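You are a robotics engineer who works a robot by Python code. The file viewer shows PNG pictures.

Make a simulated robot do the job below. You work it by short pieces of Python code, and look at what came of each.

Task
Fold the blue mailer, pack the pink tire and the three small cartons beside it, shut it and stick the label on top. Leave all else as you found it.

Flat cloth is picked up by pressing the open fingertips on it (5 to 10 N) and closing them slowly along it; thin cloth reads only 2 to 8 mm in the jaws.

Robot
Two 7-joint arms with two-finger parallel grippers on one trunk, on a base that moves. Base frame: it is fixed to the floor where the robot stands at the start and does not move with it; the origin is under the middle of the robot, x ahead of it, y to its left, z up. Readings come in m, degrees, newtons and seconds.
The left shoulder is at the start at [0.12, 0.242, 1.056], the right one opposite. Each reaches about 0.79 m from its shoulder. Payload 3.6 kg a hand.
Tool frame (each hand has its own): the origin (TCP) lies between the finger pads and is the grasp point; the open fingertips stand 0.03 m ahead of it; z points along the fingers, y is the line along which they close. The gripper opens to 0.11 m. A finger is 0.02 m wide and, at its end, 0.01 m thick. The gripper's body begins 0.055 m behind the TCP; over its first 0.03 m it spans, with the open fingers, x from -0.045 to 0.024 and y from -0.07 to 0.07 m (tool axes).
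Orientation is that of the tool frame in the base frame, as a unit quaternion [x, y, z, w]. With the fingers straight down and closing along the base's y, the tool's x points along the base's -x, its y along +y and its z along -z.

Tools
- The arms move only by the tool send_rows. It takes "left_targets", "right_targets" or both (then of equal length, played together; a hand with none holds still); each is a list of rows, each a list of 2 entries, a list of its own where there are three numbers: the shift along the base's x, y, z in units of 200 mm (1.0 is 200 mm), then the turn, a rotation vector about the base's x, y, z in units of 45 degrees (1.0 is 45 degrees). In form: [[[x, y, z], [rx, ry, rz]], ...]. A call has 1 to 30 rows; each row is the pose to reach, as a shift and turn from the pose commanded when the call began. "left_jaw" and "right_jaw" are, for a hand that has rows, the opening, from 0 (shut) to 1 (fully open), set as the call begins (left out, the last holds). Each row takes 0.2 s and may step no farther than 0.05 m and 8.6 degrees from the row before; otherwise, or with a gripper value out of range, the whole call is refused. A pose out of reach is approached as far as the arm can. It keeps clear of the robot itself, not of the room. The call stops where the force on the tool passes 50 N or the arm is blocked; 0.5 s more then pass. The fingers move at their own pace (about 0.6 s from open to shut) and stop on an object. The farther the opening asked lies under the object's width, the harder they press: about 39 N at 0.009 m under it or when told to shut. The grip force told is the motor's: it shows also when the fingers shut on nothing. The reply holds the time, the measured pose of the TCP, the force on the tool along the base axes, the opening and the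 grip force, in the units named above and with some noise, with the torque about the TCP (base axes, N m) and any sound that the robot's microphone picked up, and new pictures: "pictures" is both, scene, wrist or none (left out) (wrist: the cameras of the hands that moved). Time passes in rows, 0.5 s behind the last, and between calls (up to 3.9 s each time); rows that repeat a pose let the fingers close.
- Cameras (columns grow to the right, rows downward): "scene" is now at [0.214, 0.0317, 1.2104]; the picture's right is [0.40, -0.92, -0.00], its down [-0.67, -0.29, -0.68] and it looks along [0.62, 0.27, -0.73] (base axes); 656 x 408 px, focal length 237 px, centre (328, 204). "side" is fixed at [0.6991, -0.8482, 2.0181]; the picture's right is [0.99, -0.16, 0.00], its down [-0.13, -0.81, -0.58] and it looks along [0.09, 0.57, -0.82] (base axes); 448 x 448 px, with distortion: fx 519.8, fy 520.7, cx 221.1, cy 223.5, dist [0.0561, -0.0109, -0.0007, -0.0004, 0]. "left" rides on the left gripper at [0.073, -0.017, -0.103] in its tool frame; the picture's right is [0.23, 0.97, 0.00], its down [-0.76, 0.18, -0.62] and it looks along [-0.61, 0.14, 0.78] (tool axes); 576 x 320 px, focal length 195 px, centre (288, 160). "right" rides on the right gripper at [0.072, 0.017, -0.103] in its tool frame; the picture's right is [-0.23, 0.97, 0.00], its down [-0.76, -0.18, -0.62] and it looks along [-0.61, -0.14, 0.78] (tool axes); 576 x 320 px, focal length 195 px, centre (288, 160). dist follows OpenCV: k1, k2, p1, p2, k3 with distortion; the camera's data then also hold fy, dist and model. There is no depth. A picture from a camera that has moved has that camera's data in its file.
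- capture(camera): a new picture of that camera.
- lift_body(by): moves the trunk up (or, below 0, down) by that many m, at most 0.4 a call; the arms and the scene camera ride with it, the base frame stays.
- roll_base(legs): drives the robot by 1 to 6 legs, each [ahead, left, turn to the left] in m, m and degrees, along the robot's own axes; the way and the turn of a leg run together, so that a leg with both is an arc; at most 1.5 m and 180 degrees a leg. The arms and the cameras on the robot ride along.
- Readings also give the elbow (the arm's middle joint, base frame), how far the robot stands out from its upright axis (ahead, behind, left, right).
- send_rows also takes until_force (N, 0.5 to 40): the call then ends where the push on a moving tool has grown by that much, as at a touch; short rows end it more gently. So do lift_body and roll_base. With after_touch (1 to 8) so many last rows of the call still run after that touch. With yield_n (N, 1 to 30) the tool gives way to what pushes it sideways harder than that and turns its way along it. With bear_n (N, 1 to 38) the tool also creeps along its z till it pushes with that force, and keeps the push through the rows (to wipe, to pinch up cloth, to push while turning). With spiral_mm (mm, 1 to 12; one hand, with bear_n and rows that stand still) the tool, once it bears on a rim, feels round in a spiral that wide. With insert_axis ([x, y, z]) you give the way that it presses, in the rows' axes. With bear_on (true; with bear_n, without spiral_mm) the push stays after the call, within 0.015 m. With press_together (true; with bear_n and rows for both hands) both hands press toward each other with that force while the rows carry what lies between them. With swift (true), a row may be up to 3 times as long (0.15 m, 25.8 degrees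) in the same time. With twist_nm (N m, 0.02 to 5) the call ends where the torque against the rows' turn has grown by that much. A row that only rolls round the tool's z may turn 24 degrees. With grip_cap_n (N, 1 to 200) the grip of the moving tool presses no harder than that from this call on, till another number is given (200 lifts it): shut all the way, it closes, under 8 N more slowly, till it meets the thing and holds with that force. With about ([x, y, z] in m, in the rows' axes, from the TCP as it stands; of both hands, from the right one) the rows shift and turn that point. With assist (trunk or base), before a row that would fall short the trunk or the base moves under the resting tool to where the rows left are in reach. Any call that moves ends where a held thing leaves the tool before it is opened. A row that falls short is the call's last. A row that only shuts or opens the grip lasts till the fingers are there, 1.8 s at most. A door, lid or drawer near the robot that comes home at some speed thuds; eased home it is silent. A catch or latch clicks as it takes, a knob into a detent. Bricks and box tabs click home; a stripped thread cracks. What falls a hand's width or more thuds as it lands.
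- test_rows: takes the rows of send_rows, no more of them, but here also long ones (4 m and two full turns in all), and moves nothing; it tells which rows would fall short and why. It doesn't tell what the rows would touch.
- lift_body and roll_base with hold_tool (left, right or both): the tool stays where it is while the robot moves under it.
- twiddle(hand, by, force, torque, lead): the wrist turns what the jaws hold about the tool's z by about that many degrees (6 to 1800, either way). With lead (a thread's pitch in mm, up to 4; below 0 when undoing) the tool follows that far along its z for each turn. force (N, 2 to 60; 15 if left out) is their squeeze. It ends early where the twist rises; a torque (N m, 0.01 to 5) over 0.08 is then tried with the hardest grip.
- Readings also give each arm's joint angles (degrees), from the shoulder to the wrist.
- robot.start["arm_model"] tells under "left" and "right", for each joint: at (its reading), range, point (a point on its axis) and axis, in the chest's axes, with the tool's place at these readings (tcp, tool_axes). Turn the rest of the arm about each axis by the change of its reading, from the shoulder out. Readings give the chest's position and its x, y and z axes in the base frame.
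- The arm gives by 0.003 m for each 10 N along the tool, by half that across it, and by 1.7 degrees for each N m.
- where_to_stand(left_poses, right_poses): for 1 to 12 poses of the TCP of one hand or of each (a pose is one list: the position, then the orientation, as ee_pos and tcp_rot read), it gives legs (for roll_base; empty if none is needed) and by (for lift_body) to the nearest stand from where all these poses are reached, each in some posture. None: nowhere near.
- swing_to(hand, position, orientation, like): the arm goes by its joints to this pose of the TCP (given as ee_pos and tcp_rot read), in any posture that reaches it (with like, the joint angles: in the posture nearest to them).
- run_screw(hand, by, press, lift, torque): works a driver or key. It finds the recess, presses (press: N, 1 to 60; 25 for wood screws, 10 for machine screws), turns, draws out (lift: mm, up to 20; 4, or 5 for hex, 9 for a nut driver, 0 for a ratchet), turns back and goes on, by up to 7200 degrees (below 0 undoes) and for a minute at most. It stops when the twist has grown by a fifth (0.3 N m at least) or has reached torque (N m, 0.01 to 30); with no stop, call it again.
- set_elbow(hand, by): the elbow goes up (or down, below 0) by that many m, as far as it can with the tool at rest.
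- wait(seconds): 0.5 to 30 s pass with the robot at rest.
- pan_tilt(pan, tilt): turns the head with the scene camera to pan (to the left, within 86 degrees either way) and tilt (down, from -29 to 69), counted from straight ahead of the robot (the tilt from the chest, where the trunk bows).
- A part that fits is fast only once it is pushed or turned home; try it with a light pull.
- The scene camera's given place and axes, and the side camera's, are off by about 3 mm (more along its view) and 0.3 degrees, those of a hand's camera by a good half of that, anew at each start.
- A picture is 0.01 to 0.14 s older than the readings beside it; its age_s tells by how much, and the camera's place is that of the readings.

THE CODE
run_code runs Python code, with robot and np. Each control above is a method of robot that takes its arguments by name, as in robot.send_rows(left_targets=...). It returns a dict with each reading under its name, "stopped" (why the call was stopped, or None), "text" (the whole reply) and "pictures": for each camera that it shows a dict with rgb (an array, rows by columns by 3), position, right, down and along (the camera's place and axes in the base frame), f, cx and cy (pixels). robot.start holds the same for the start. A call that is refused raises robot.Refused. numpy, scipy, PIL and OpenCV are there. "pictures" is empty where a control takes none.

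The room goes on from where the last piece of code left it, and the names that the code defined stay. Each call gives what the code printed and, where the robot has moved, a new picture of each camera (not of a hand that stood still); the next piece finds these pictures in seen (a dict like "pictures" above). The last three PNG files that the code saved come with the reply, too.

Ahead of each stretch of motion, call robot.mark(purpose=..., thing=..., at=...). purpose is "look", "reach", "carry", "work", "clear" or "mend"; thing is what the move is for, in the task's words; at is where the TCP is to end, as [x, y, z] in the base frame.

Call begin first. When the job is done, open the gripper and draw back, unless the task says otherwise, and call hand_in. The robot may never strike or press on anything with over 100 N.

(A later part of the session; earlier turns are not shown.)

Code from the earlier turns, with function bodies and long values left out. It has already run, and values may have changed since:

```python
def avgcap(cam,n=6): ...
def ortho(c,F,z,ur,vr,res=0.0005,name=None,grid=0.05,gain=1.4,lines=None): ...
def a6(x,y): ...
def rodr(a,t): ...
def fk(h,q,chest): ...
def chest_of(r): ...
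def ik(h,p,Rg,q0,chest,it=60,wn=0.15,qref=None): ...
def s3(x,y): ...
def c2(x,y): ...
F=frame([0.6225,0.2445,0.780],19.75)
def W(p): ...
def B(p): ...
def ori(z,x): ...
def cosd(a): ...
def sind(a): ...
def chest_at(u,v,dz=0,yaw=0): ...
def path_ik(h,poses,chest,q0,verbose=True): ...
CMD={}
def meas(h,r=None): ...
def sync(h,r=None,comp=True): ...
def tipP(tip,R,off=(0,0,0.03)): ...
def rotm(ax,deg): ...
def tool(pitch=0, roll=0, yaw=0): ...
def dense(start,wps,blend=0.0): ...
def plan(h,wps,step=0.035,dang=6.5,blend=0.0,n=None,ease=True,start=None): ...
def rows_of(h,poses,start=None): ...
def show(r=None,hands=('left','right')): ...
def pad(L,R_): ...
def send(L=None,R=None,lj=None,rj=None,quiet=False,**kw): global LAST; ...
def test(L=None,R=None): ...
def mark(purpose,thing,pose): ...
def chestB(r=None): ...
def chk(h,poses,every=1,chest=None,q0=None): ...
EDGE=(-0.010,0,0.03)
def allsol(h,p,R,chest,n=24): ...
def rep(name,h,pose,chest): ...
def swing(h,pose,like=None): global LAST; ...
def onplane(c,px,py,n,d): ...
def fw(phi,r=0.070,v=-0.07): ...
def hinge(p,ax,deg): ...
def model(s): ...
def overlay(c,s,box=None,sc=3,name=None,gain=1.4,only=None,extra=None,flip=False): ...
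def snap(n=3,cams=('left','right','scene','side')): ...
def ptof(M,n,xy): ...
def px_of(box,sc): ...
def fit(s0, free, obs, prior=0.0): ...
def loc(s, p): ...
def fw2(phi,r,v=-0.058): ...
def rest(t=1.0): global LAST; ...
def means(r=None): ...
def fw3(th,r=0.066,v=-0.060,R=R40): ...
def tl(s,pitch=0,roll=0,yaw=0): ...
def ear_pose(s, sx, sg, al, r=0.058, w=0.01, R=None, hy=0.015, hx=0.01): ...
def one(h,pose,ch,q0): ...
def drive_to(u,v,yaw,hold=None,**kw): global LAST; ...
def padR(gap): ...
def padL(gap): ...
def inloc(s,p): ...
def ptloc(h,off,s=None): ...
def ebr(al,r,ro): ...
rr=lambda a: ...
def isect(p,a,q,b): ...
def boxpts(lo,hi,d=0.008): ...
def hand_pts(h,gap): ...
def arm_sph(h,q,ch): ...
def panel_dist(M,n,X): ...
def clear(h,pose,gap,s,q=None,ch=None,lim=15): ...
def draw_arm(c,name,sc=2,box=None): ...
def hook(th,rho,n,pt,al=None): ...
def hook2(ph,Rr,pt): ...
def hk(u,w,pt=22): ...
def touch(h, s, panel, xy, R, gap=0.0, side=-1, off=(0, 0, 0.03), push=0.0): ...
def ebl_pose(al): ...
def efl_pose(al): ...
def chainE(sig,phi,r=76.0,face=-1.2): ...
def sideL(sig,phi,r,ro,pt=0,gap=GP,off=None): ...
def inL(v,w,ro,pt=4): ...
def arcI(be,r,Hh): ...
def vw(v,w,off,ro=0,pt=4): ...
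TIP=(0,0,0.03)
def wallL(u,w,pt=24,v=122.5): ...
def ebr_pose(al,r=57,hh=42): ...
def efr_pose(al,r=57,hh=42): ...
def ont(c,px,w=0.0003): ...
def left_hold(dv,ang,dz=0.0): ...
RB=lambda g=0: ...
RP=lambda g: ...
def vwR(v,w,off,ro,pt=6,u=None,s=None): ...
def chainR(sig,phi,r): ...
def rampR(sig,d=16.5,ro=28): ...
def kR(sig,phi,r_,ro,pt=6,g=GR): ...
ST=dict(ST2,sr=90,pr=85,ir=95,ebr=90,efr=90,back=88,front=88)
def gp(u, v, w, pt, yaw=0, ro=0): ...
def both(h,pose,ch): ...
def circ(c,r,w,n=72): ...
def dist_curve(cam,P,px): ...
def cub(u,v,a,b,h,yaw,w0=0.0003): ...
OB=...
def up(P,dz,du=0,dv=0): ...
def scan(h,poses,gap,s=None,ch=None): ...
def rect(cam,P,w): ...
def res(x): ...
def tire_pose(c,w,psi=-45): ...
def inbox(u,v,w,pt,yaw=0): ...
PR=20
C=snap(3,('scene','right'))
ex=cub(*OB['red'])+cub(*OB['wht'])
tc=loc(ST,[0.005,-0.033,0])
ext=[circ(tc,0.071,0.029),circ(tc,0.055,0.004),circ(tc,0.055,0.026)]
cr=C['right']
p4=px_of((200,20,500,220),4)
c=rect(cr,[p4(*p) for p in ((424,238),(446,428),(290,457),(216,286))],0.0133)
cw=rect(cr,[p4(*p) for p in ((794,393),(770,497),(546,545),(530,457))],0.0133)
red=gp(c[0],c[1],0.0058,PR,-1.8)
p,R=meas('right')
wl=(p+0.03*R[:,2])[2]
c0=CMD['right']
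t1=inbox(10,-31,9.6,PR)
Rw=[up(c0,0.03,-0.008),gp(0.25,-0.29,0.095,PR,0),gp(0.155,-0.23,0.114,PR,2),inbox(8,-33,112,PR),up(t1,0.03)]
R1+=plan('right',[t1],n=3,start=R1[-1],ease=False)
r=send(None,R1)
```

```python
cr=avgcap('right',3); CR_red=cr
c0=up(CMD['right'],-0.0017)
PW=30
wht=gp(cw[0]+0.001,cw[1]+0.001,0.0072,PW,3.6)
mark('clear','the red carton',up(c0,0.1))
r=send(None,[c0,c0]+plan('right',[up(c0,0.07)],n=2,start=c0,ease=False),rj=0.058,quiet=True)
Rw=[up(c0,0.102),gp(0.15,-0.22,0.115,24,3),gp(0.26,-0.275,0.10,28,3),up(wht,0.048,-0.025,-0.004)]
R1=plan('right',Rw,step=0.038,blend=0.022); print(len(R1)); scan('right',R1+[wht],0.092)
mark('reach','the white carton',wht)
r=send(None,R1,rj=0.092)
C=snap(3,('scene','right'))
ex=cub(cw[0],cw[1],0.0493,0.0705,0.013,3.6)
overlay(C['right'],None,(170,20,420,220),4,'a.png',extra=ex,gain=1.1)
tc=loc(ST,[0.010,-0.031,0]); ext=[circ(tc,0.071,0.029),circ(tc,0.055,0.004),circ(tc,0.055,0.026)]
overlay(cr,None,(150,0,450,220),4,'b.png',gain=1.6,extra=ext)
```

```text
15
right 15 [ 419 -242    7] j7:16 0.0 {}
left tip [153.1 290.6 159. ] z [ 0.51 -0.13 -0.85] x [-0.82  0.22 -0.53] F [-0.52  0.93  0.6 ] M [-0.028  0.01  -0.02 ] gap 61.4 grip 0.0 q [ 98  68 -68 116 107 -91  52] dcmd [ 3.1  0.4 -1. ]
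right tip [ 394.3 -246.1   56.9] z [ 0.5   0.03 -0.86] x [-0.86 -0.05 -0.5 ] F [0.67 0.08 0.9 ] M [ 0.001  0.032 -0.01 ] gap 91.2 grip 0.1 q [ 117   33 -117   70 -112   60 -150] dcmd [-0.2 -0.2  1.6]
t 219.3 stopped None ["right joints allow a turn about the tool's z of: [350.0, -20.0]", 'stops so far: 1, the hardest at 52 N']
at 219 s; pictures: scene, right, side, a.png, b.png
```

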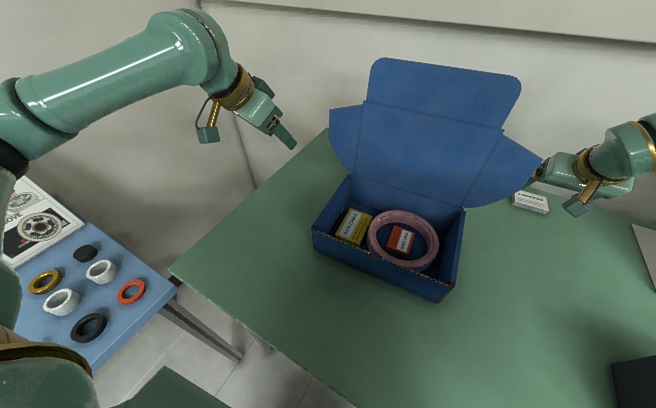

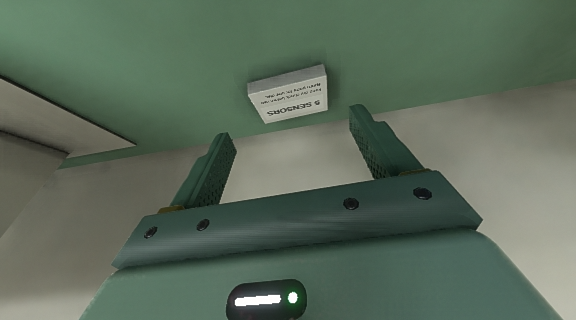

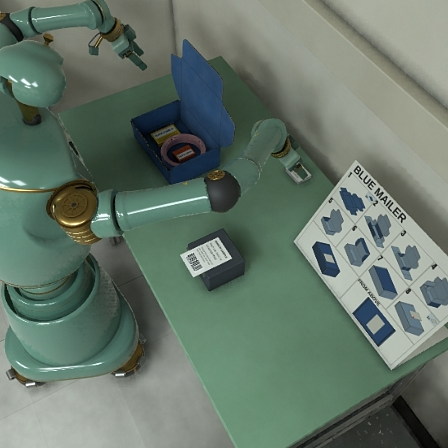

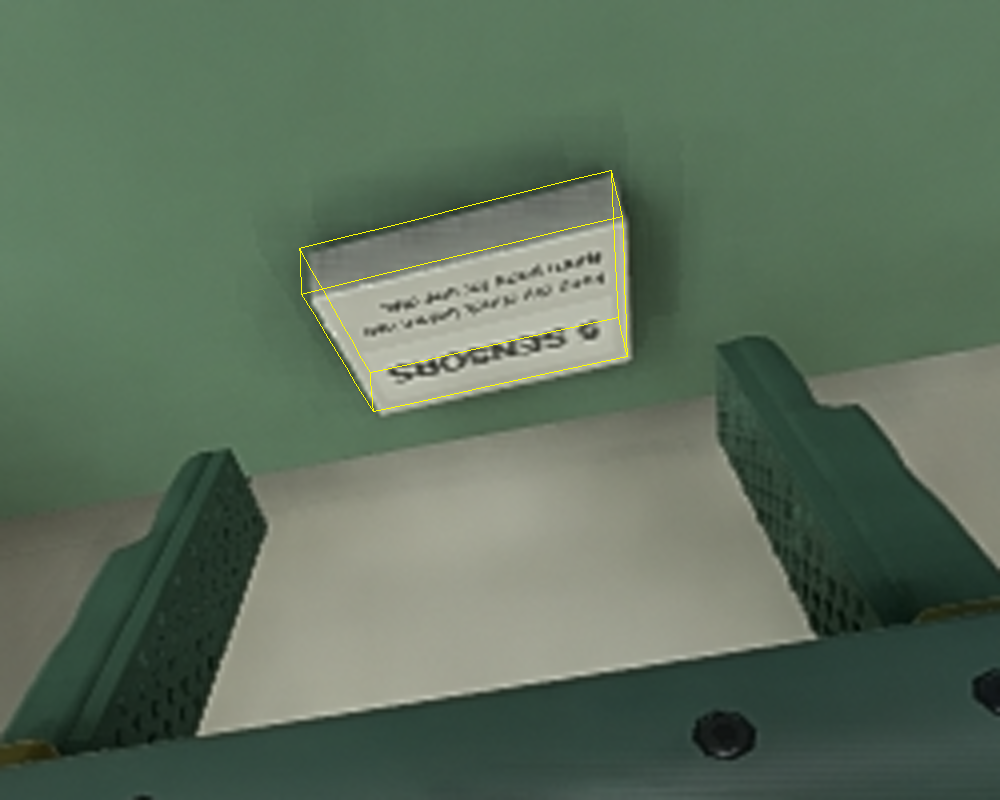

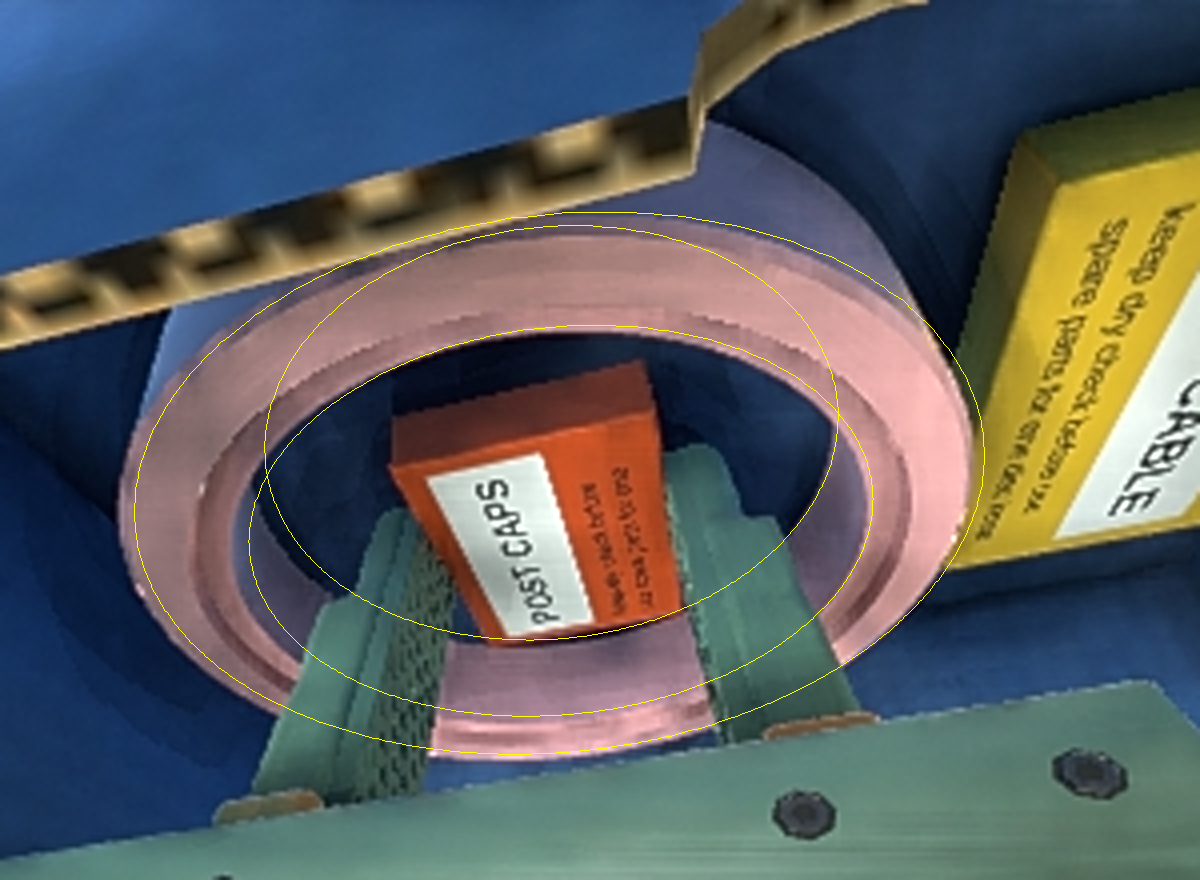

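```python
sync('right',comp=False)
wht=gp(cw[0]+0.002,cw[1]+0.0007,0.0072,PW,3.6)
r=send(None,plan('right',[up(wht,0.018,-0.009),wht],n=5,blend=0.004))
p,R=meas('right'); wl=(p+0.03*R[:,2])[2]
if np.linalg.norm(r['right_ft_force'])<6 and wl<0.0095:
    r=send(None,[CMD['right']]*2,rj=0.0,grip_cap_n=18)
```

```text
left tip [153.1 290.7 159.1] z [ 0.51 -0.13 -0.85] x [-0.82  0.22 -0.53] F [-0.04 -0.41  0.1 ] M [-0.026 -0.012 -0.02 ] gap 61.4 grip 0.1 q [ 98  68 -68 116 107 -91  52] dcmd [ 3.1  0.5 -0.9]
right tip [ 420.1 -243.6    7. ] z [ 0.5   0.03 -0.86] x [-0.86 -0.05 -0.5 ] F [-0.52  0.61 -1.  ] M [ 0.02   0.025 -0.04 ] gap 91.2 grip 0.1 q [ 109   27 -115   56 -109   55 -154] dcmd [-0.4 -1.5 -0.3]
t 220.5 stopped None ["right joints allow a turn about the tool's z of: [350.0, -20.0]", 'stops so far: 1, the hardest at 52 N']
left tip [153.2 290.7 158.9] z [ 0.51 -0.13 -0.85] x [-0.82  0.22 -0.53] F [-0.04 -0.41 -0.6 ] M [-0.007 -0.019  0.02 ] gap 61.4 grip 0.2 q [ 98  68 -68 116 107 -91  52] dcmd [ 3.1  0.6 -1.1]
right tip [ 421.2 -243.5    8.1] z [ 0.5   0.03 -0.87] x [-0.86 -0.05 -0.5 ] F [ 0.23 -0.83  0.4 ] M [-0.021  0.029 -0.01 ] gap 68.3 grip 18.9 q [ 109   27 -115   56 -108   55 -155] dcmd [ 0.8 -1.4  0.9]
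t 222.5 stopped None ["right joints allow a turn about the tool's z of: [350.0, -20.0]", 'stops so far: 1, the hardest at 52 N']
at 223 s; pictures: scene, right, side
```

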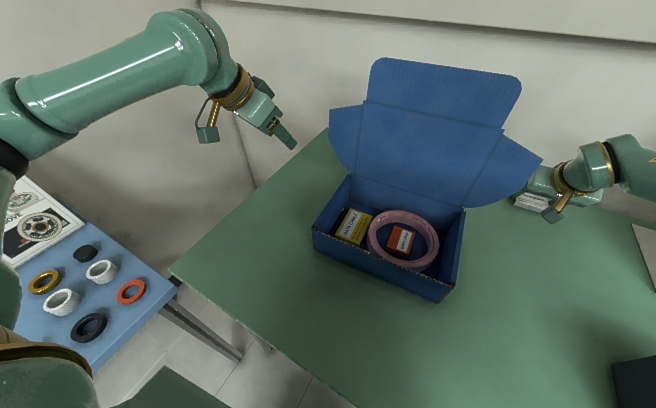

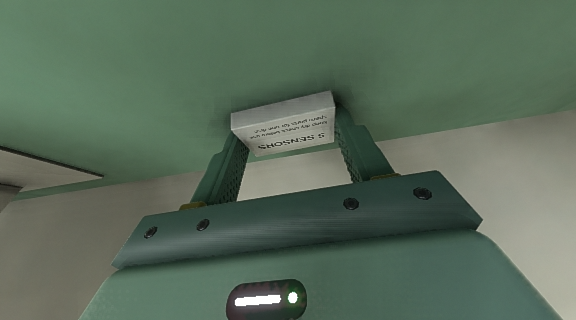

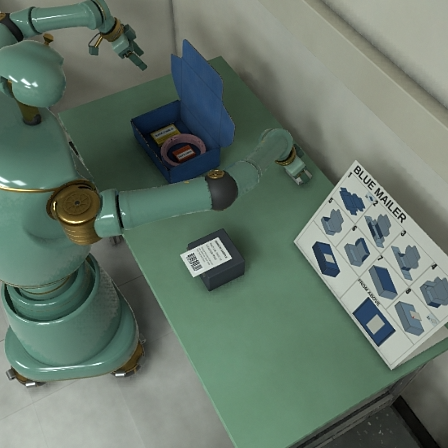

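```python
c0=CMD['right']; t1=inbox(12.5,-33,24.3,PW)
Rw=[up(c0,0.03,-0.012,-0.003),gp(0.28,-0.275,0.095,PW,3),gp(0.16,-0.245,0.116,PW,4),inbox(11,-35,114,PW),up(t1,0.024)]
R1=plan('right',Rw,step=0.036,blend=0.022)
print(len(R1)); scan('right',R1+[t1],0.07)
mark('carry','the white carton, into the mailer',t1)
r=send(None,R1); print(ptloc('right',TIP))
```

```text
18
right 18 [145  -5  24] j3:27 0.0 {}
left tip [153.  290.9 159.1] z [ 0.51 -0.13 -0.85] x [-0.82  0.22 -0.53] F [-0.09  0.03  0.8 ] M [ 0.006 -0.013  0.   ] gap 61.4 grip 0.0 q [ 98  68 -68 115 107 -91  52] dcmd [ 3.   0.7 -0.9]
right tip [148.2  -5.5  46.3] z [ 0.5   0.03 -0.87] x [-0.86 -0.06 -0.5 ] F [-0.06  0.13  0.1 ] M [-0.041  0.004  0.01 ] gap 68.3 grip 18.3 q [ 124    7 -115  108 -135   84  -94] dcmd [ 3.3  0.1 -2. ]
t 226.5 stopped None ["right joints allow a turn about the tool's z of: [290.0, -100.0]", 'stops so far: 1, the hardest at 52 N']
[ 15.8 -33.3  46. ]
at 227 s; pictures: scene, right, side
```

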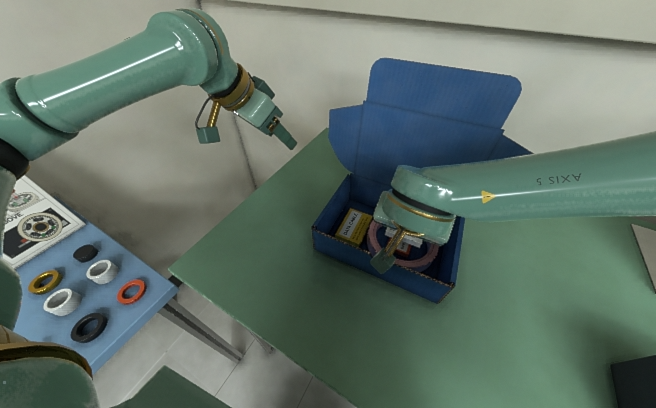

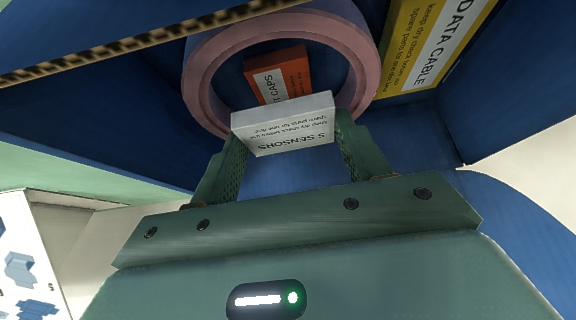

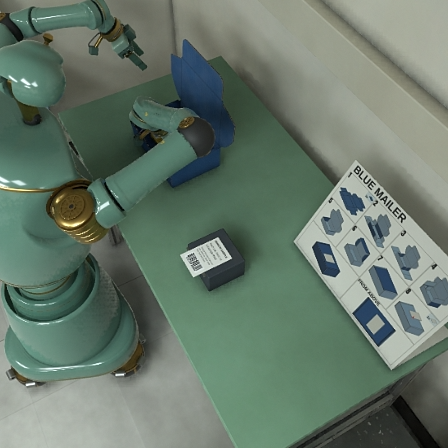

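```python
sync('right',comp=False)
r=send(None,plan('right',[t1],n=3)); print(ptloc('right',TIP))
```

```text
left tip [153.1 290.8 158.9] z [ 0.51 -0.13 -0.85] x [-0.82  0.22 -0.53] F [-0.08  0.67  0.3 ] M [0.003 0.009 0.03 ] gap 61.4 grip 0.1 q [ 98  68 -68 115 107 -91  52] dcmd [ 3.1  0.7 -1.1]
right tip [142.6  -5.   25.5] z [ 0.5   0.04 -0.87] x [-0.86 -0.07 -0.5 ] F [-0.12 -0.91  0.2 ] M [0.   0.   0.01] gap 68.3 grip 18.1 q [ 122    7 -117  109 -138   83  -91] dcmd [-2.4  0.5  1.2]
t 227.6 stopped None ["right joints allow a turn about the tool's z of: [280.0, -110.0]", 'stops so far: 1, the hardest at 52 N']
[ 10.2 -32.3  25.2]
at 228 s; pictures: scene, right, side
```

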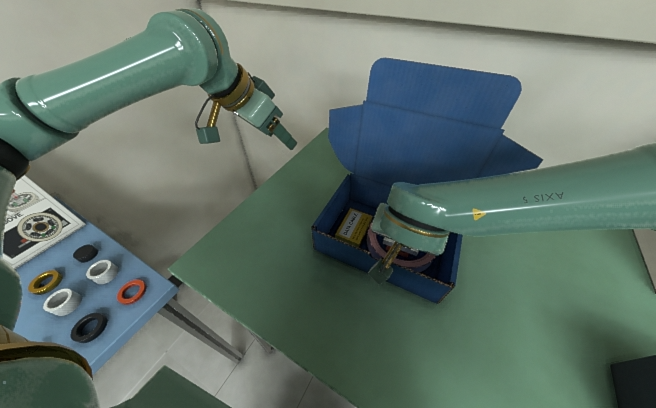

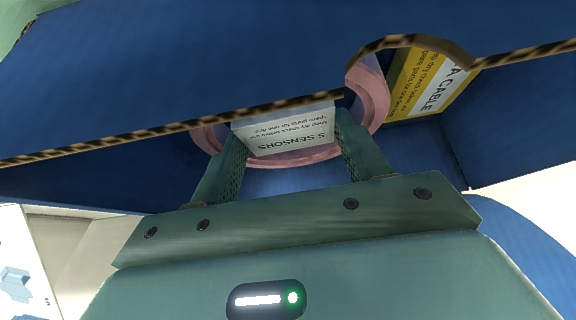

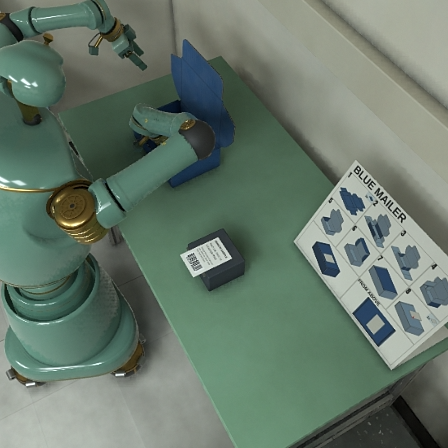

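```python
def lidpt(s,d,v,al,st=None):
    st=st or ST; b=st['back']; Hg=np.array([84.5+78*cosd(b),1.5+78*sind(b)])
    x=Hg+s*np.array([-cosd(al),sind(al)])+d*np.array([-sind(al),-cosd(al)])
    return loc(st,[x[0]/1000,v/1000,x[1]/1000])
def Ryp(yaw,pt,ro=0,st=None): return rotm([0,0,1],(st or ST)['yaw']+yaw)@tool(pt,ro,0)
def tuckpt(r,th,v,al,face=1.5,st=None): return lidpt(165+r*cosd(th)+face*sind(th),r*sind(th)-face*cosd(th),v,al,st)
KO={1:(-0.01,-0.0095,0.029),-1:(-0.01,0.0095,0.029)}      # inner far corner of the shut fingertips
def sq(sg,v,d,al,s=128,yaw=20,pt=55,st=None): return tipP(lidpt(s,d,sg*v,al,st),Ryp(-sg*yaw,pt,0,st),KO[sg])
def prefold(th,al=95,e=0.024,pt=88,yaw=-18,v=45): return tipP(tuckpt(70,th,v,al),Ryp(yaw,pt),(0.01,0,0.03-e))
poses={'left':{'pf0':prefold(0),'pf50':prefold(50),'pf100':prefold(100),'sq0':sq(1,195,-26,95),'sq90':sq(1,112,42,93,yaw=30),'sq60':sq(1,112,42,60,yaw=38,pt=58),'sq28':sq(1,112,42,28,yaw=42,pt=62),
   'B45':tipP(lidpt(52,-1.5,45,45),tl(ST,0,-15,-70),TIP),'B0':tipP(lidpt(52,-1.5,45,0),tl(ST,10,-15,-70),TIP)},
 'right':{'sq0':sq(-1,195,-26,95),'sq90':sq(-1,112,42,93,yaw=30),'sq60':sq(-1,112,42,60,yaw=38,pt=58),'sq28':sq(-1,112,42,28,yaw=42,pt=62),
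   'A50':tipP(tuckpt(50,52,-10,45),Ryp(0,25),EDGE),'A106':tipP(tuckpt(50,106,-10,32),Ryp(0,30),EDGE),'A106b':tipP(tuckpt(50,106,-10,22),Ryp(0,30),EDGE)}}
for su in (-0.385,-0.43,-0.47,-0.51):
    ch=chest_at(su,-0.075,0,7); print(su)
    for h in poses: print('  ',h,{k:both(h,P,ch) for k,P in poses[h].items()})
```

```text
-0.385
   left {'pf0': 'j4:24/j5:2!(70,25)', 'pf50': 'j4:11/j5:2!(95,31)', 'pf100': 'j4:6/j1:2!(95,32)', 'sq0': 'j4:31/j7:20', 'sq90': 'j4:16/j4:16', 'sq60': 'j4:4/j4:4', 'sq28': 'j4:2/j4:2', 'B45': 'j5:33/j7:2!(0,52)', 'B0': 'j4:41/j7:2!(0,32)'}
   right {'sq0': 'j5:18/j4:23', 'sq90': 'j4:13/j4:13', 'sq60': 'j4:2!(15,2)/j4:2!(14,2)', 'sq28': 'j4:2!(55,23)/j4:2!(42,5)', 'A50': 'j2:28/j2:28', 'A106': 'j2:24/j7:22', 'A106b': 'j2:22/j7:18'}
-0.43
   left {'pf0': 'j4:34/j5:2!(59,23)', 'pf50': 'j4:21/j5:2!(87,30)', 'pf100': 'j4:16/j3:2!(71,31)', 'sq0': 'j4:42/j7:18', 'sq90': 'j4:26/j7:24', 'sq60': 'j4:13/j4:13', 'sq28': 'j4:10/j4:10', 'B45': 'j5:34/j7:2!(1,62)', 'B0': 'j2:51/j7:2!(0,41)'}
   right {'sq0': 'j5:24/j4:34', 'sq90': 'j5:21/j4:22', 'sq60': 'j5:8/j4:9', 'sq28': 'j5:2!(25,10)/j4:5', 'A50': 'j2:30/j2:30', 'A106': 'j2:26/j2:29', 'A106b': 'j2:25/j7:27'}
-0.47
   left {'pf0': 'j4:45/j5:2!(48,20)', 'pf50': 'j4:30/j5:2!(77,29)', 'pf100': 'j4:25/j3:2!(65,34)', 'sq0': 'j4:52/j7:13', 'sq90': 'j4:35/j7:21', 'sq60': 'j4:22/j7:21', 'sq28': 'j4:18/j4:18', 'B45': 'j2:35/j7:2!(1,72)', 'B0': 'j2:45/j7:2!(0,50)'}
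   right {'sq0': 'j5:31/j4:44', 'sq90': 'j5:26/j4:32', 'sq60': 'j5:13/j4:17', 'sq28': 'j5:2!(8,3)/j4:13', 'A50': 'j2:31/j2:31', 'A106': 'j2:28/j2:31', 'A106b': 'j2:27/j2:31'}
-0.51
   left {'pf0': 'j2:45/j5:2!(35,17)', 'pf50': 'j4:40/j5:2!(65,26)', 'pf100': 'j4:34/j3:2!(62,36)', 'sq0': 'j2:61/j7:4', 'sq90': 'j4:46/j7:15', 'sq60': 'j4:32/j7:19', 'sq28': 'j4:27/j5:25', 'B45': 'j4:18/j7:2!(4,88)', 'B0': 'j2:37/j7:2!(1,60)'}
   right {'sq0': 'j7:29/j4:56', 'sq90': 'j5:34/j4:41', 'sq60': 'j5:20/j4:26', 'sq28': 'j5:4/j4:21', 'A50': 'j2:30/j2:32', 'A106': 'j2:29/j2:32', 'A106b': 'j2:28/j2:32'}
at 228 s; pictures: none, as the robot has not moved
```

```python
def lidstate(al,dl,th,st=None):
    st=st or ST; return dict(st,lid=180-st['back']-al,dl=dl,dr=dl,tuck=th)
def sq(sg,v,d,al,s=128,yaw=20,pt=55,ro=0,st=None):
    R=rotm([0,0,1],(st or ST)['yaw'])@rotm([1,0,0],-sg*ro)@rotm([0,0,1],-sg*yaw)@tool(pt,0,0)
    return tipP(lidpt(s,d,sg*v,al,st),R,KO[sg])
for su,sv,yw in ((-0.48,-0.075,7),(-0.48,-0.03,4)):
  ch=chest_at(su,sv,0,yw); print(su,sv,yw)
  for pt,yaw,ro in ((55,42,0),(45,45,0),(45,55,0),(45,30,15),(45,20,25),(35,25,25),(35,40,15),(45,40,10),(55,30,15)):
    out=[]
    for h,sg,q0 in (('right',-1,[124,20,-115,110,-135,80,-95]),('left',1,[98,60,-70,115,105,-90,55])):
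        P=sq(sg,112,42,28,130,yaw,pt,ro); q,ep,er,_=ik(h,P[0],P[1],q0,ch,it=90,wn=0.4)
        c=clear(h,P,0,lidstate(28,95,52),q,ch); out.append((one(h,P,ch,q0),{k:v for k,v in c.items() if not k.startswith('fing-d')}))
    print('  ',pt,yaw,ro,out)
```

```text
-0.48 -0.075 7
   55 42 0 [('j5:8', {'fing-pr': 4, 'fing-ir': 4}), ('j4:21', {'fing-pl': 4, 'fing-il': 4})]
   45 45 0 [('j4:20', {}), ('j4:25', {})]
   45 55 0 [('j7:11', {}), ('j4:31', {})]
   45 30 15 [('j5:7', {'fing-sr': 2, 'fing-pr': 2, 'fing-ir': 3}), ('j4:20', {'fing-sl': 2, 'fing-pl': 2, 'fing-il': 3})]
   45 20 25 [('j5:2!(10,4)', {'fing-efr': 3, 'fing-sr': -1, 'fing-pr': -1, 'fing-ir': 1}), ('j4:17', {'fing-efl': 3, 'fing-sl': -1, 'fing-pl': -1, 'fing-il': 1})]
   35 25 25 [('j4:18', {'fing-sr': 1, 'fing-pr': 1, 'fing-ir': 3}), ('j4:24', {'fing-sl': 1, 'fing-pl': 1, 'fing-il': 3})]
   35 40 15 [('j4:23', {}), ('j4:28', {})]
   45 40 10 [('j4:18', {'fing-sr': 4, 'fing-pr': 4}), ('j4:24', {'fing-sl': 4, 'fing-pl': 4})]
   55 30 15 [('j5:2!(29,11)', {'fing-efr': 4, 'fing-sr': 0, 'fing-pr': 0, 'fing-ir': 1}), ('j4:17', {'fing-efl': 4, 'fing-sl': 0, 'fing-pl': 0, 'fing-il': 1})]
-0.48 -0.03 4
   55 42 0 [('j5:15', {'fing-pr': 4, 'fing-ir': 4}), ('j4:16', {'fing-pl': 4, 'fing-il': 4})]
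   45 45 0 [('j7:21', {}), ('j4:21', {})]
   45 55 0 [('j7:2!(0,2)', {}), ('j4:26', {})]
   45 30 15 [('j5:14', {'fing-sr': 2, 'fing-pr': 2, 'fing-ir': 3}), ('j4:15', {'fing-sl': 2, 'fing-pl': 2, 'fing-il': 3})]
   45 20 25 [('j5:5', {'fing-efr': 3, 'fing-sr': -1, 'fing-pr': -1, 'fing-ir': 1}), ('j4:13', {'fing-efl': 3, 'fing-sl': -1, 'fing-pl': -1, 'fing-il': 1})]
   35 25 25 [('j4:20', {'fing-sr': 1, 'fing-pr': 1, 'fing-ir': 3}), ('j4:19', {'fing-sl': 1, 'fing-pl': 1, 'fing-il': 3})]
   35 40 15 [('j7:20', {}), ('j4:24', {})]
   45 40 10 [('j4:19', {'fing-sr': 4, 'fing-pr': 4}), ('j4:19', {'fing-sl': 4, 'fing-pl': 4})]
   55 30 15 [('j5:2!(6,2)', {'fing-efr': 4, 'fing-sr': 0, 'fing-pr': 0, 'fing-ir': 1}), ('j4:13', {'fing-efl': 4, 'fing-sl': 0, 'fing-pl': 0, 'fing-il': 1})]
at 228 s; pictures: none, as the robot has not moved
```

```python
c0=up(CMD['right'],-0.001)
mark('clear','the white carton',up(c0,0.1))
r=send(None,[c0,c0]+plan('right',[up(c0,0.04,-0.002),up(c0,0.10,-0.012)],step=0.036,start=c0,blend=0.01),rj=0.077,quiet=True)
print(np.round(np.array(r['right_ft_force'])@F[1],1),r['stopped'],r['right_finger_gap'])
mark('reach','the mailer\'s lid',up(CMD['right'],0,-0.095))
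drive_to(-0.48,-0.075,7.1)
C=snap(4)
overlay(C['scene'],ST,(290,50,540,300),4,'a.png',gain=1.3)
overlay(C['side'],ST,(110,30,290,210),5,'b.png',gain=1.3)
overlay(C['right'],ST,None,2,'c.png',gain=1.3)
```

```text
[0.6 0.4 0.4] None 0.0772
leg [-0.094  0.008  0.05 ] stand [-0.481 -0.074] 6.9
left tip [ 58.6 288.4 157.7] z [ 0.51 -0.13 -0.85] x [-0.82  0.22 -0.53] F [-0.45 -0.37  0.7 ] M [-0.032 -0.031 -0.01 ] gap 61.4 grip 0.1 q [ 98  68 -68 115 107 -91  52] dcmd [0. 0. 0.]
right tip [ 37.6  -8.  125.5] z [ 0.5   0.04 -0.87] x [-0.86 -0.07 -0.5 ] F [-0.99 -0.39 -0.1 ] M [-0.015  0.016  0.01 ] gap 77.2 grip 0.0 q [ 134    9 -109  112 -126   88 -100] dcmd [0. 0. 0.]
t 231.0 stopped None ['stops so far: 1, the hardest at 52 N']
at 231 s; pictures: scene, right, left, side, a.png, b.png, c.png
```

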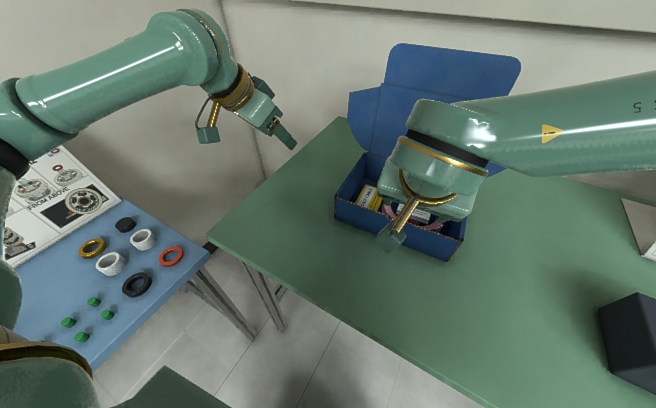

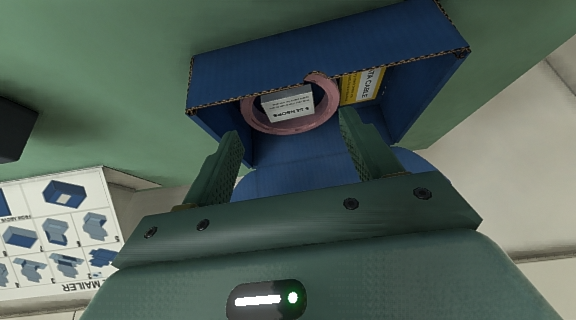

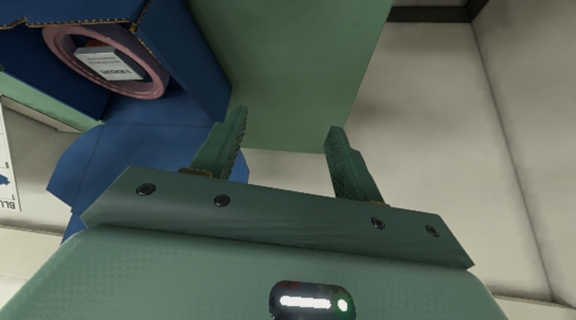

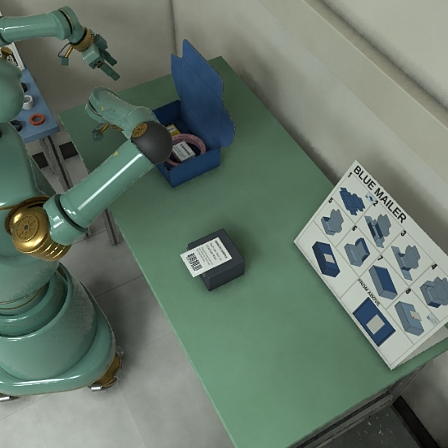

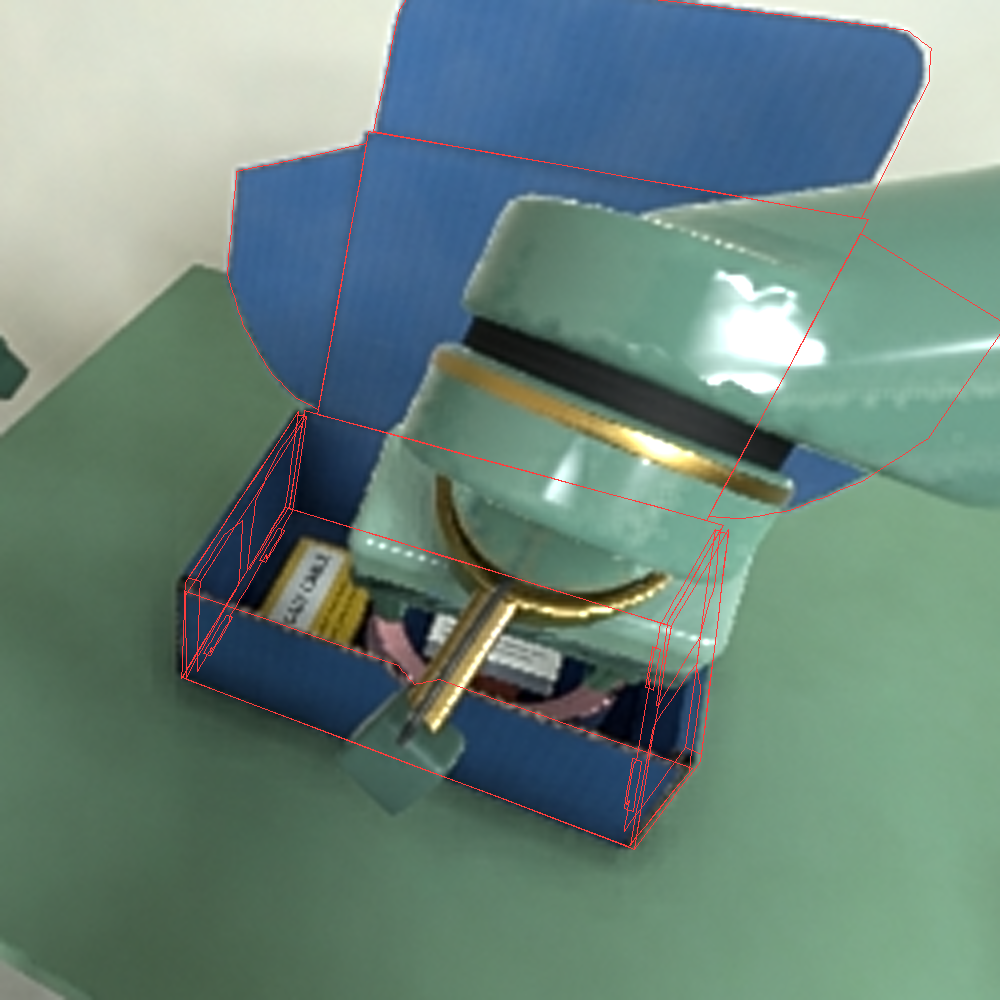

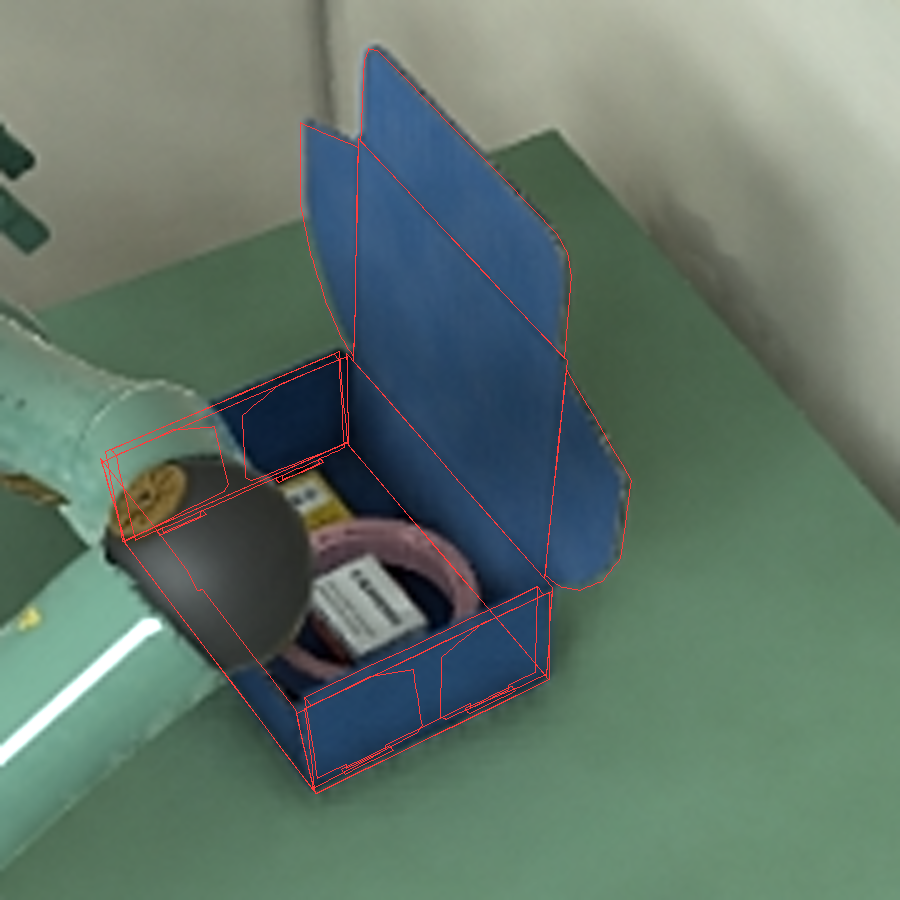

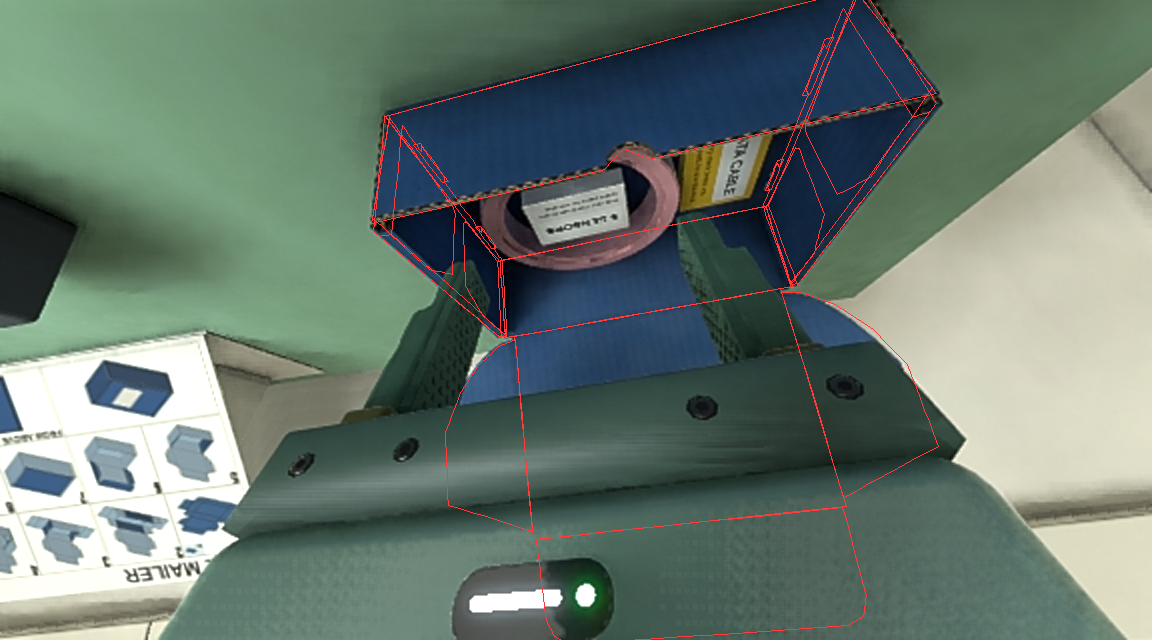

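```python
AL0=95.5
def prefold(th,r_=70,e=0.028,pt=86,yaw=-18,v=45): return tipP(tuckpt(r_,th,v,AL0,face=0),Ryp(yaw,pt),(0.01,0,0.03-e))
p0=up(prefold(0,pt=80),0.012,0.004)
Lw=[gp(0.09,0.22,0.26,52,-15),up(prefold(0,pt=74),0.028,-0.06,0.045),p0]
r0=sq(-1,201,-26,AL0,126,20,50)
def tl_pose(u,v,w,yaw,pt): return tipP(loc(ST,[u/1000,v/1000,w/1000]),Ryp(yaw,pt),TIP)
Rw=[tl_pose(-50,-130,165,8,38),tl_pose(55,-218,200,16,46),r0]
L=plan('left',Lw,step=0.036,blend=0.025); R1=plan('right',Rw,n=len(L),blend=0.025)
print(len(L)); scan('left',L,0.0); scan('right',R1,0.0)
steps=[np.linalg.norm(a[0]-b[0]) for a,b in zip(R1[1:],R1[:-1])]; print(max(steps))
mark('reach','the lid\'s tuck flap',p0)
r=send(L,R1,lj=0,rj=0,grip_cap_n=200)
C=snap(3)
overlay(C['side'],ST,(110,0,290,210),5,'a.png',gain=1.3,only=['lid','tuck','dl','dr'])
overlay(C['right'],ST,None,2,'b.png',gain=1.3,only=['lid','tuck','dl','dr'])
overlay(C['left'],ST,None,2,'c.png',gain=1.3,only=['lid','tuck','dl','dr'])
```

```text
12
left 11 [271  73 331] j2:45 0.0 {}
right 11 [ 270 -176  194] j7:25 0.0 {}
0.0298904962364567
left tip [268.9  71.  331.3] z [ 0.96 -0.24 -0.17] x [-0.16  0.04 -0.99] F [-0.29  1.27 -0.2 ] M [ 0.007  0.019 -0.02 ] gap 0.0 grip 30.2 q [ 99  25 -63  91  45 -62  66] dcmd [-1.7 -1.5  0.5]
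right tip [ 269.6 -173.7  193.3] z [ 0.7   0.32 -0.64] x [-0.59 -0.26 -0.77] F [-0.39 -0.5  -0.2 ] M [ 0.014  0.038 -0.01 ] gap 0.0 grip 28.8 q [ 130   42 -114   93 -120   48 -145] dcmd [-0.6  1.8 -1. ]
t 234.5 stopped None ["left joints allow a turn about the tool's z of: [320.0, -160.0]", "right joints allow a turn about the tool's z of: [360.0, -40.0]", 'stops so far: 1, the hardest at 52 N']
at 235 s; pictures: scene, right, left, side, a.png, b.png, c.png
```

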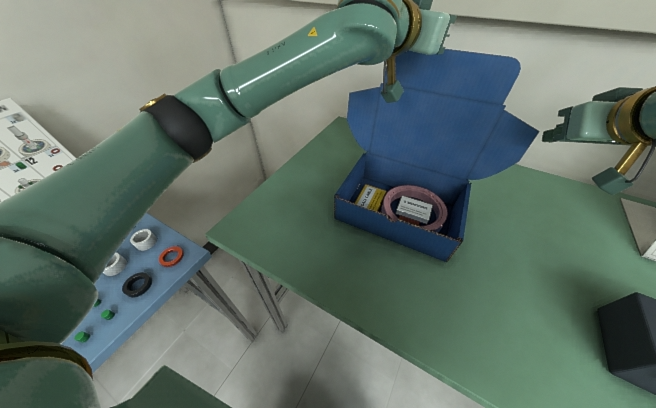

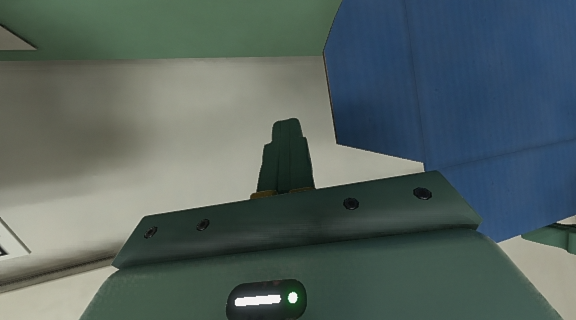

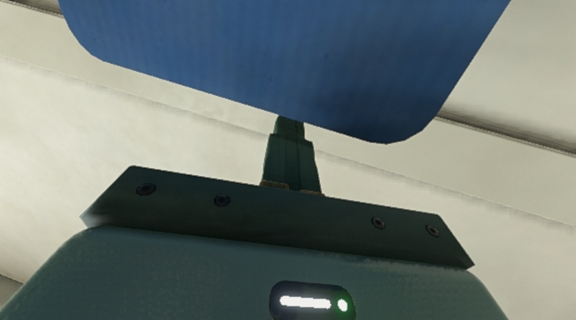

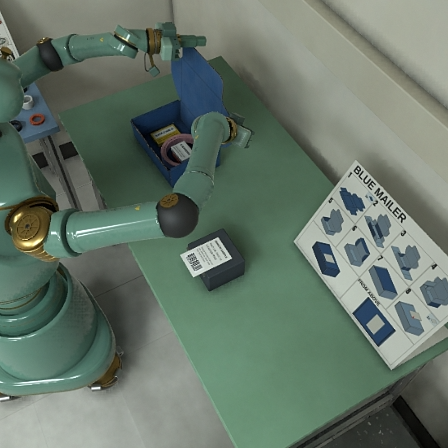

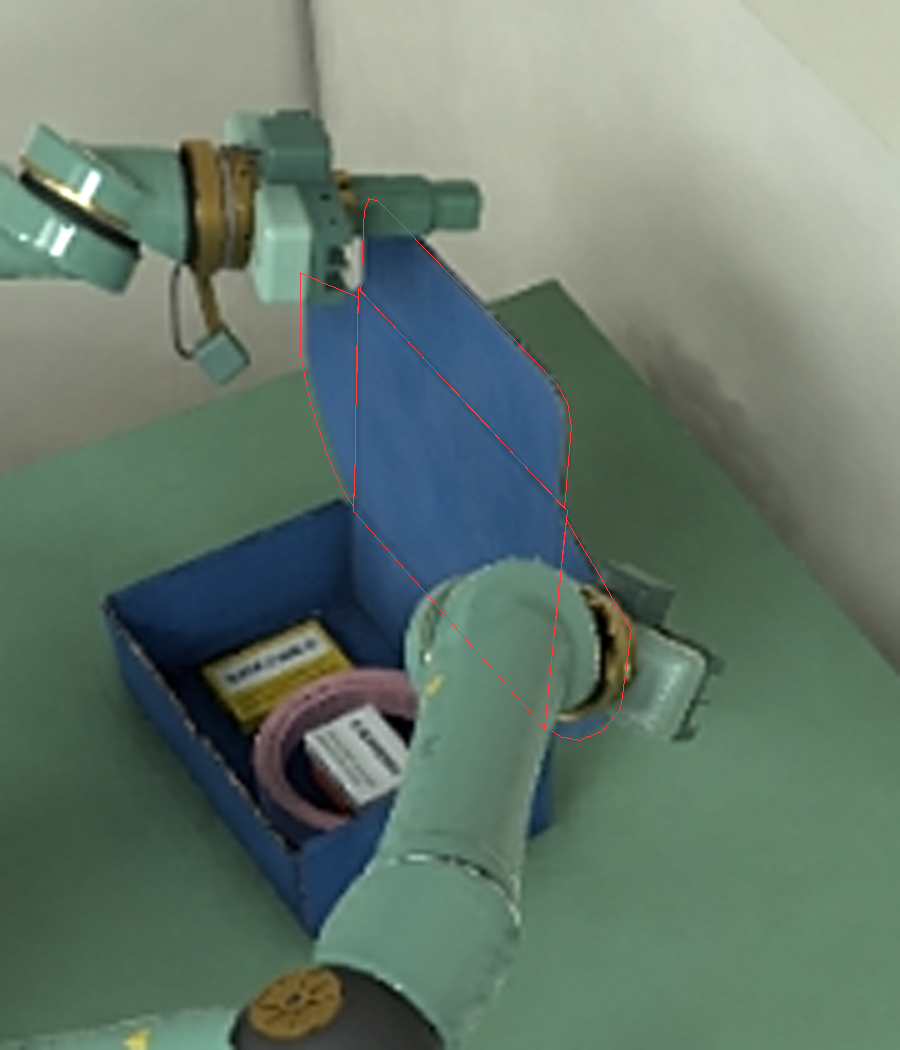

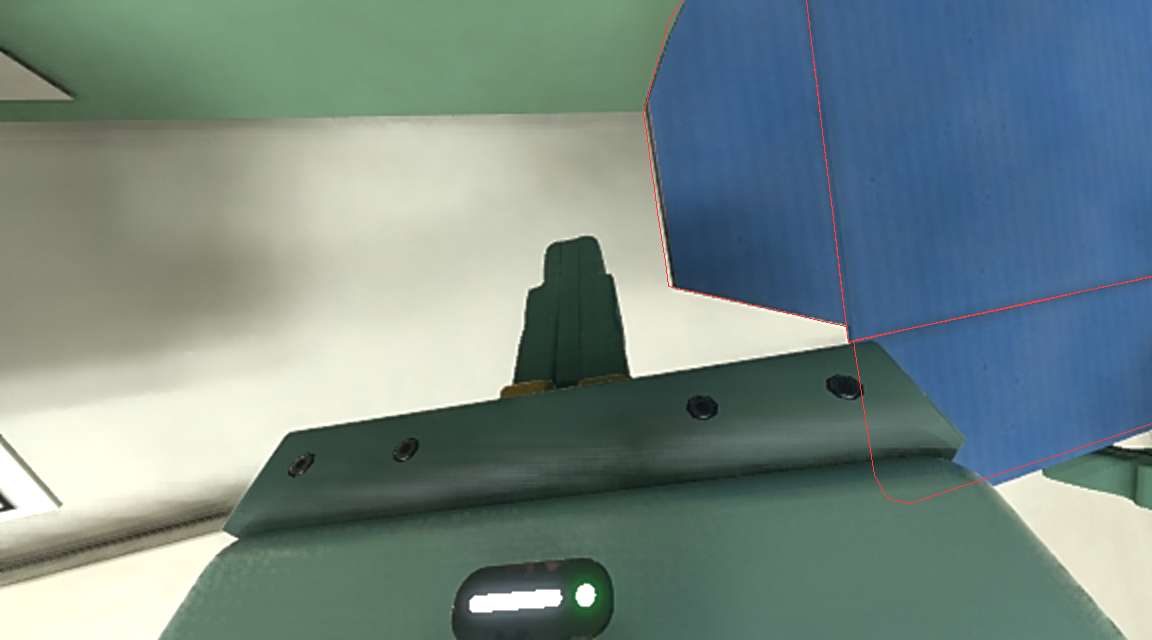

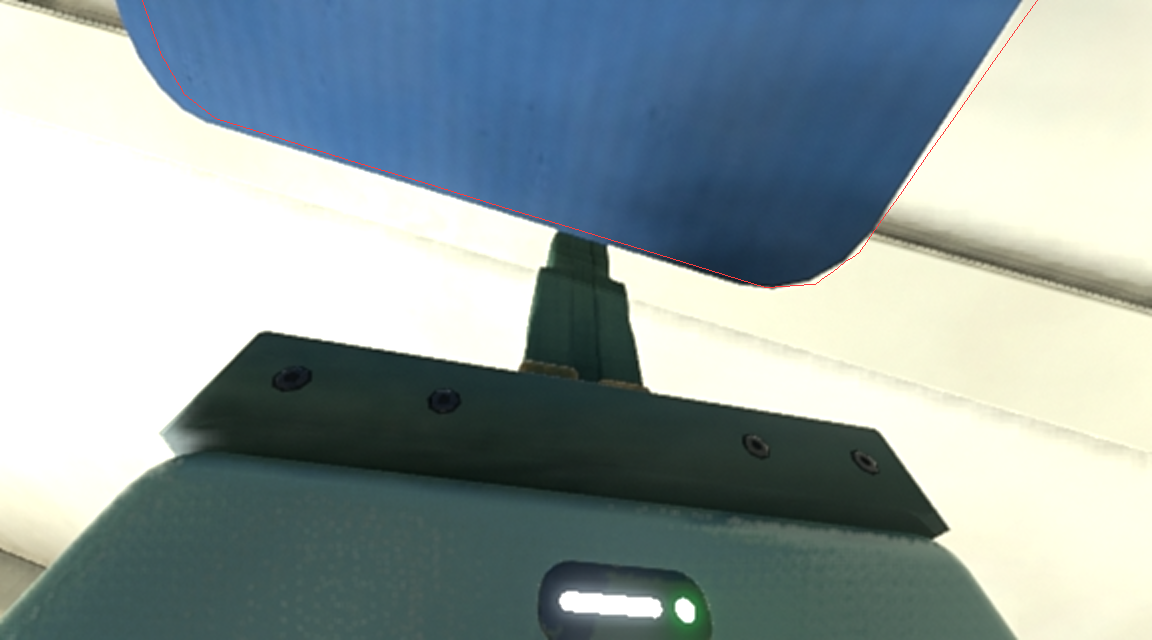

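```python
sync('left',comp=False)
L=[up(prefold(0,pt=80),0.005,0.002),prefold(1,70,pt=80),prefold(5,68.5,pt=80),prefold(11,67.5,pt=80.5),prefold(19,67.7,pt=81)]
L+=plan('left',[prefold(30,68.5,pt=83),prefold(42,69,pt=85),prefold(52,69,pt=86)],step=0.012,start=L[-1])
print(len(L))
mark('work','crease the lid\'s tuck flap',prefold(104))
r=send(L,None)
C=snap(3)
S=dict(ST,tuck=52)
overlay(C['side'],S,(110,0,290,210),5,'a.png',gain=1.3,only=['lid','tuck','dl','dr'])
overlay(C['right'],S,None,2,'b.png',gain=1.3,only=['lid','tuck','dl','dr'])
overlay(C['left'],S,None,2,'c.png',gain=1.3,only=['lid','tuck','dl','dr'])
```

```text
10
left tip [206.1  71.1 301.4] z [ 0.97 -0.23 -0.07] x [-0.06  0.02 -1.  ] F [-1.25  0.66  5.4 ] M [ 0.    0.   -0.03] gap 0.0 grip 30.9 q [ 89  32 -62 110  31 -68  79] dcmd [-3.3  2.4  1.9]
right tip [ 270.3 -172.4  194.1] z [ 0.7   0.32 -0.64] x [-0.59 -0.26 -0.77] F [ 0.34 -0.23 -1.  ] M [-0.032 -0.031 -0.03 ] gap 0.0 grip 28.0 q [ 130   42 -114   93 -120   48 -145] dcmd [ 0.   3.2 -0.2]
t 237.0 stopped None ["left joints allow a turn about the tool's z of: [330.0, -160.0]", 'stops so far: 1, the hardest at 52 N']
at 237 s; pictures: scene, left, side, a.png, b.png, c.png
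```

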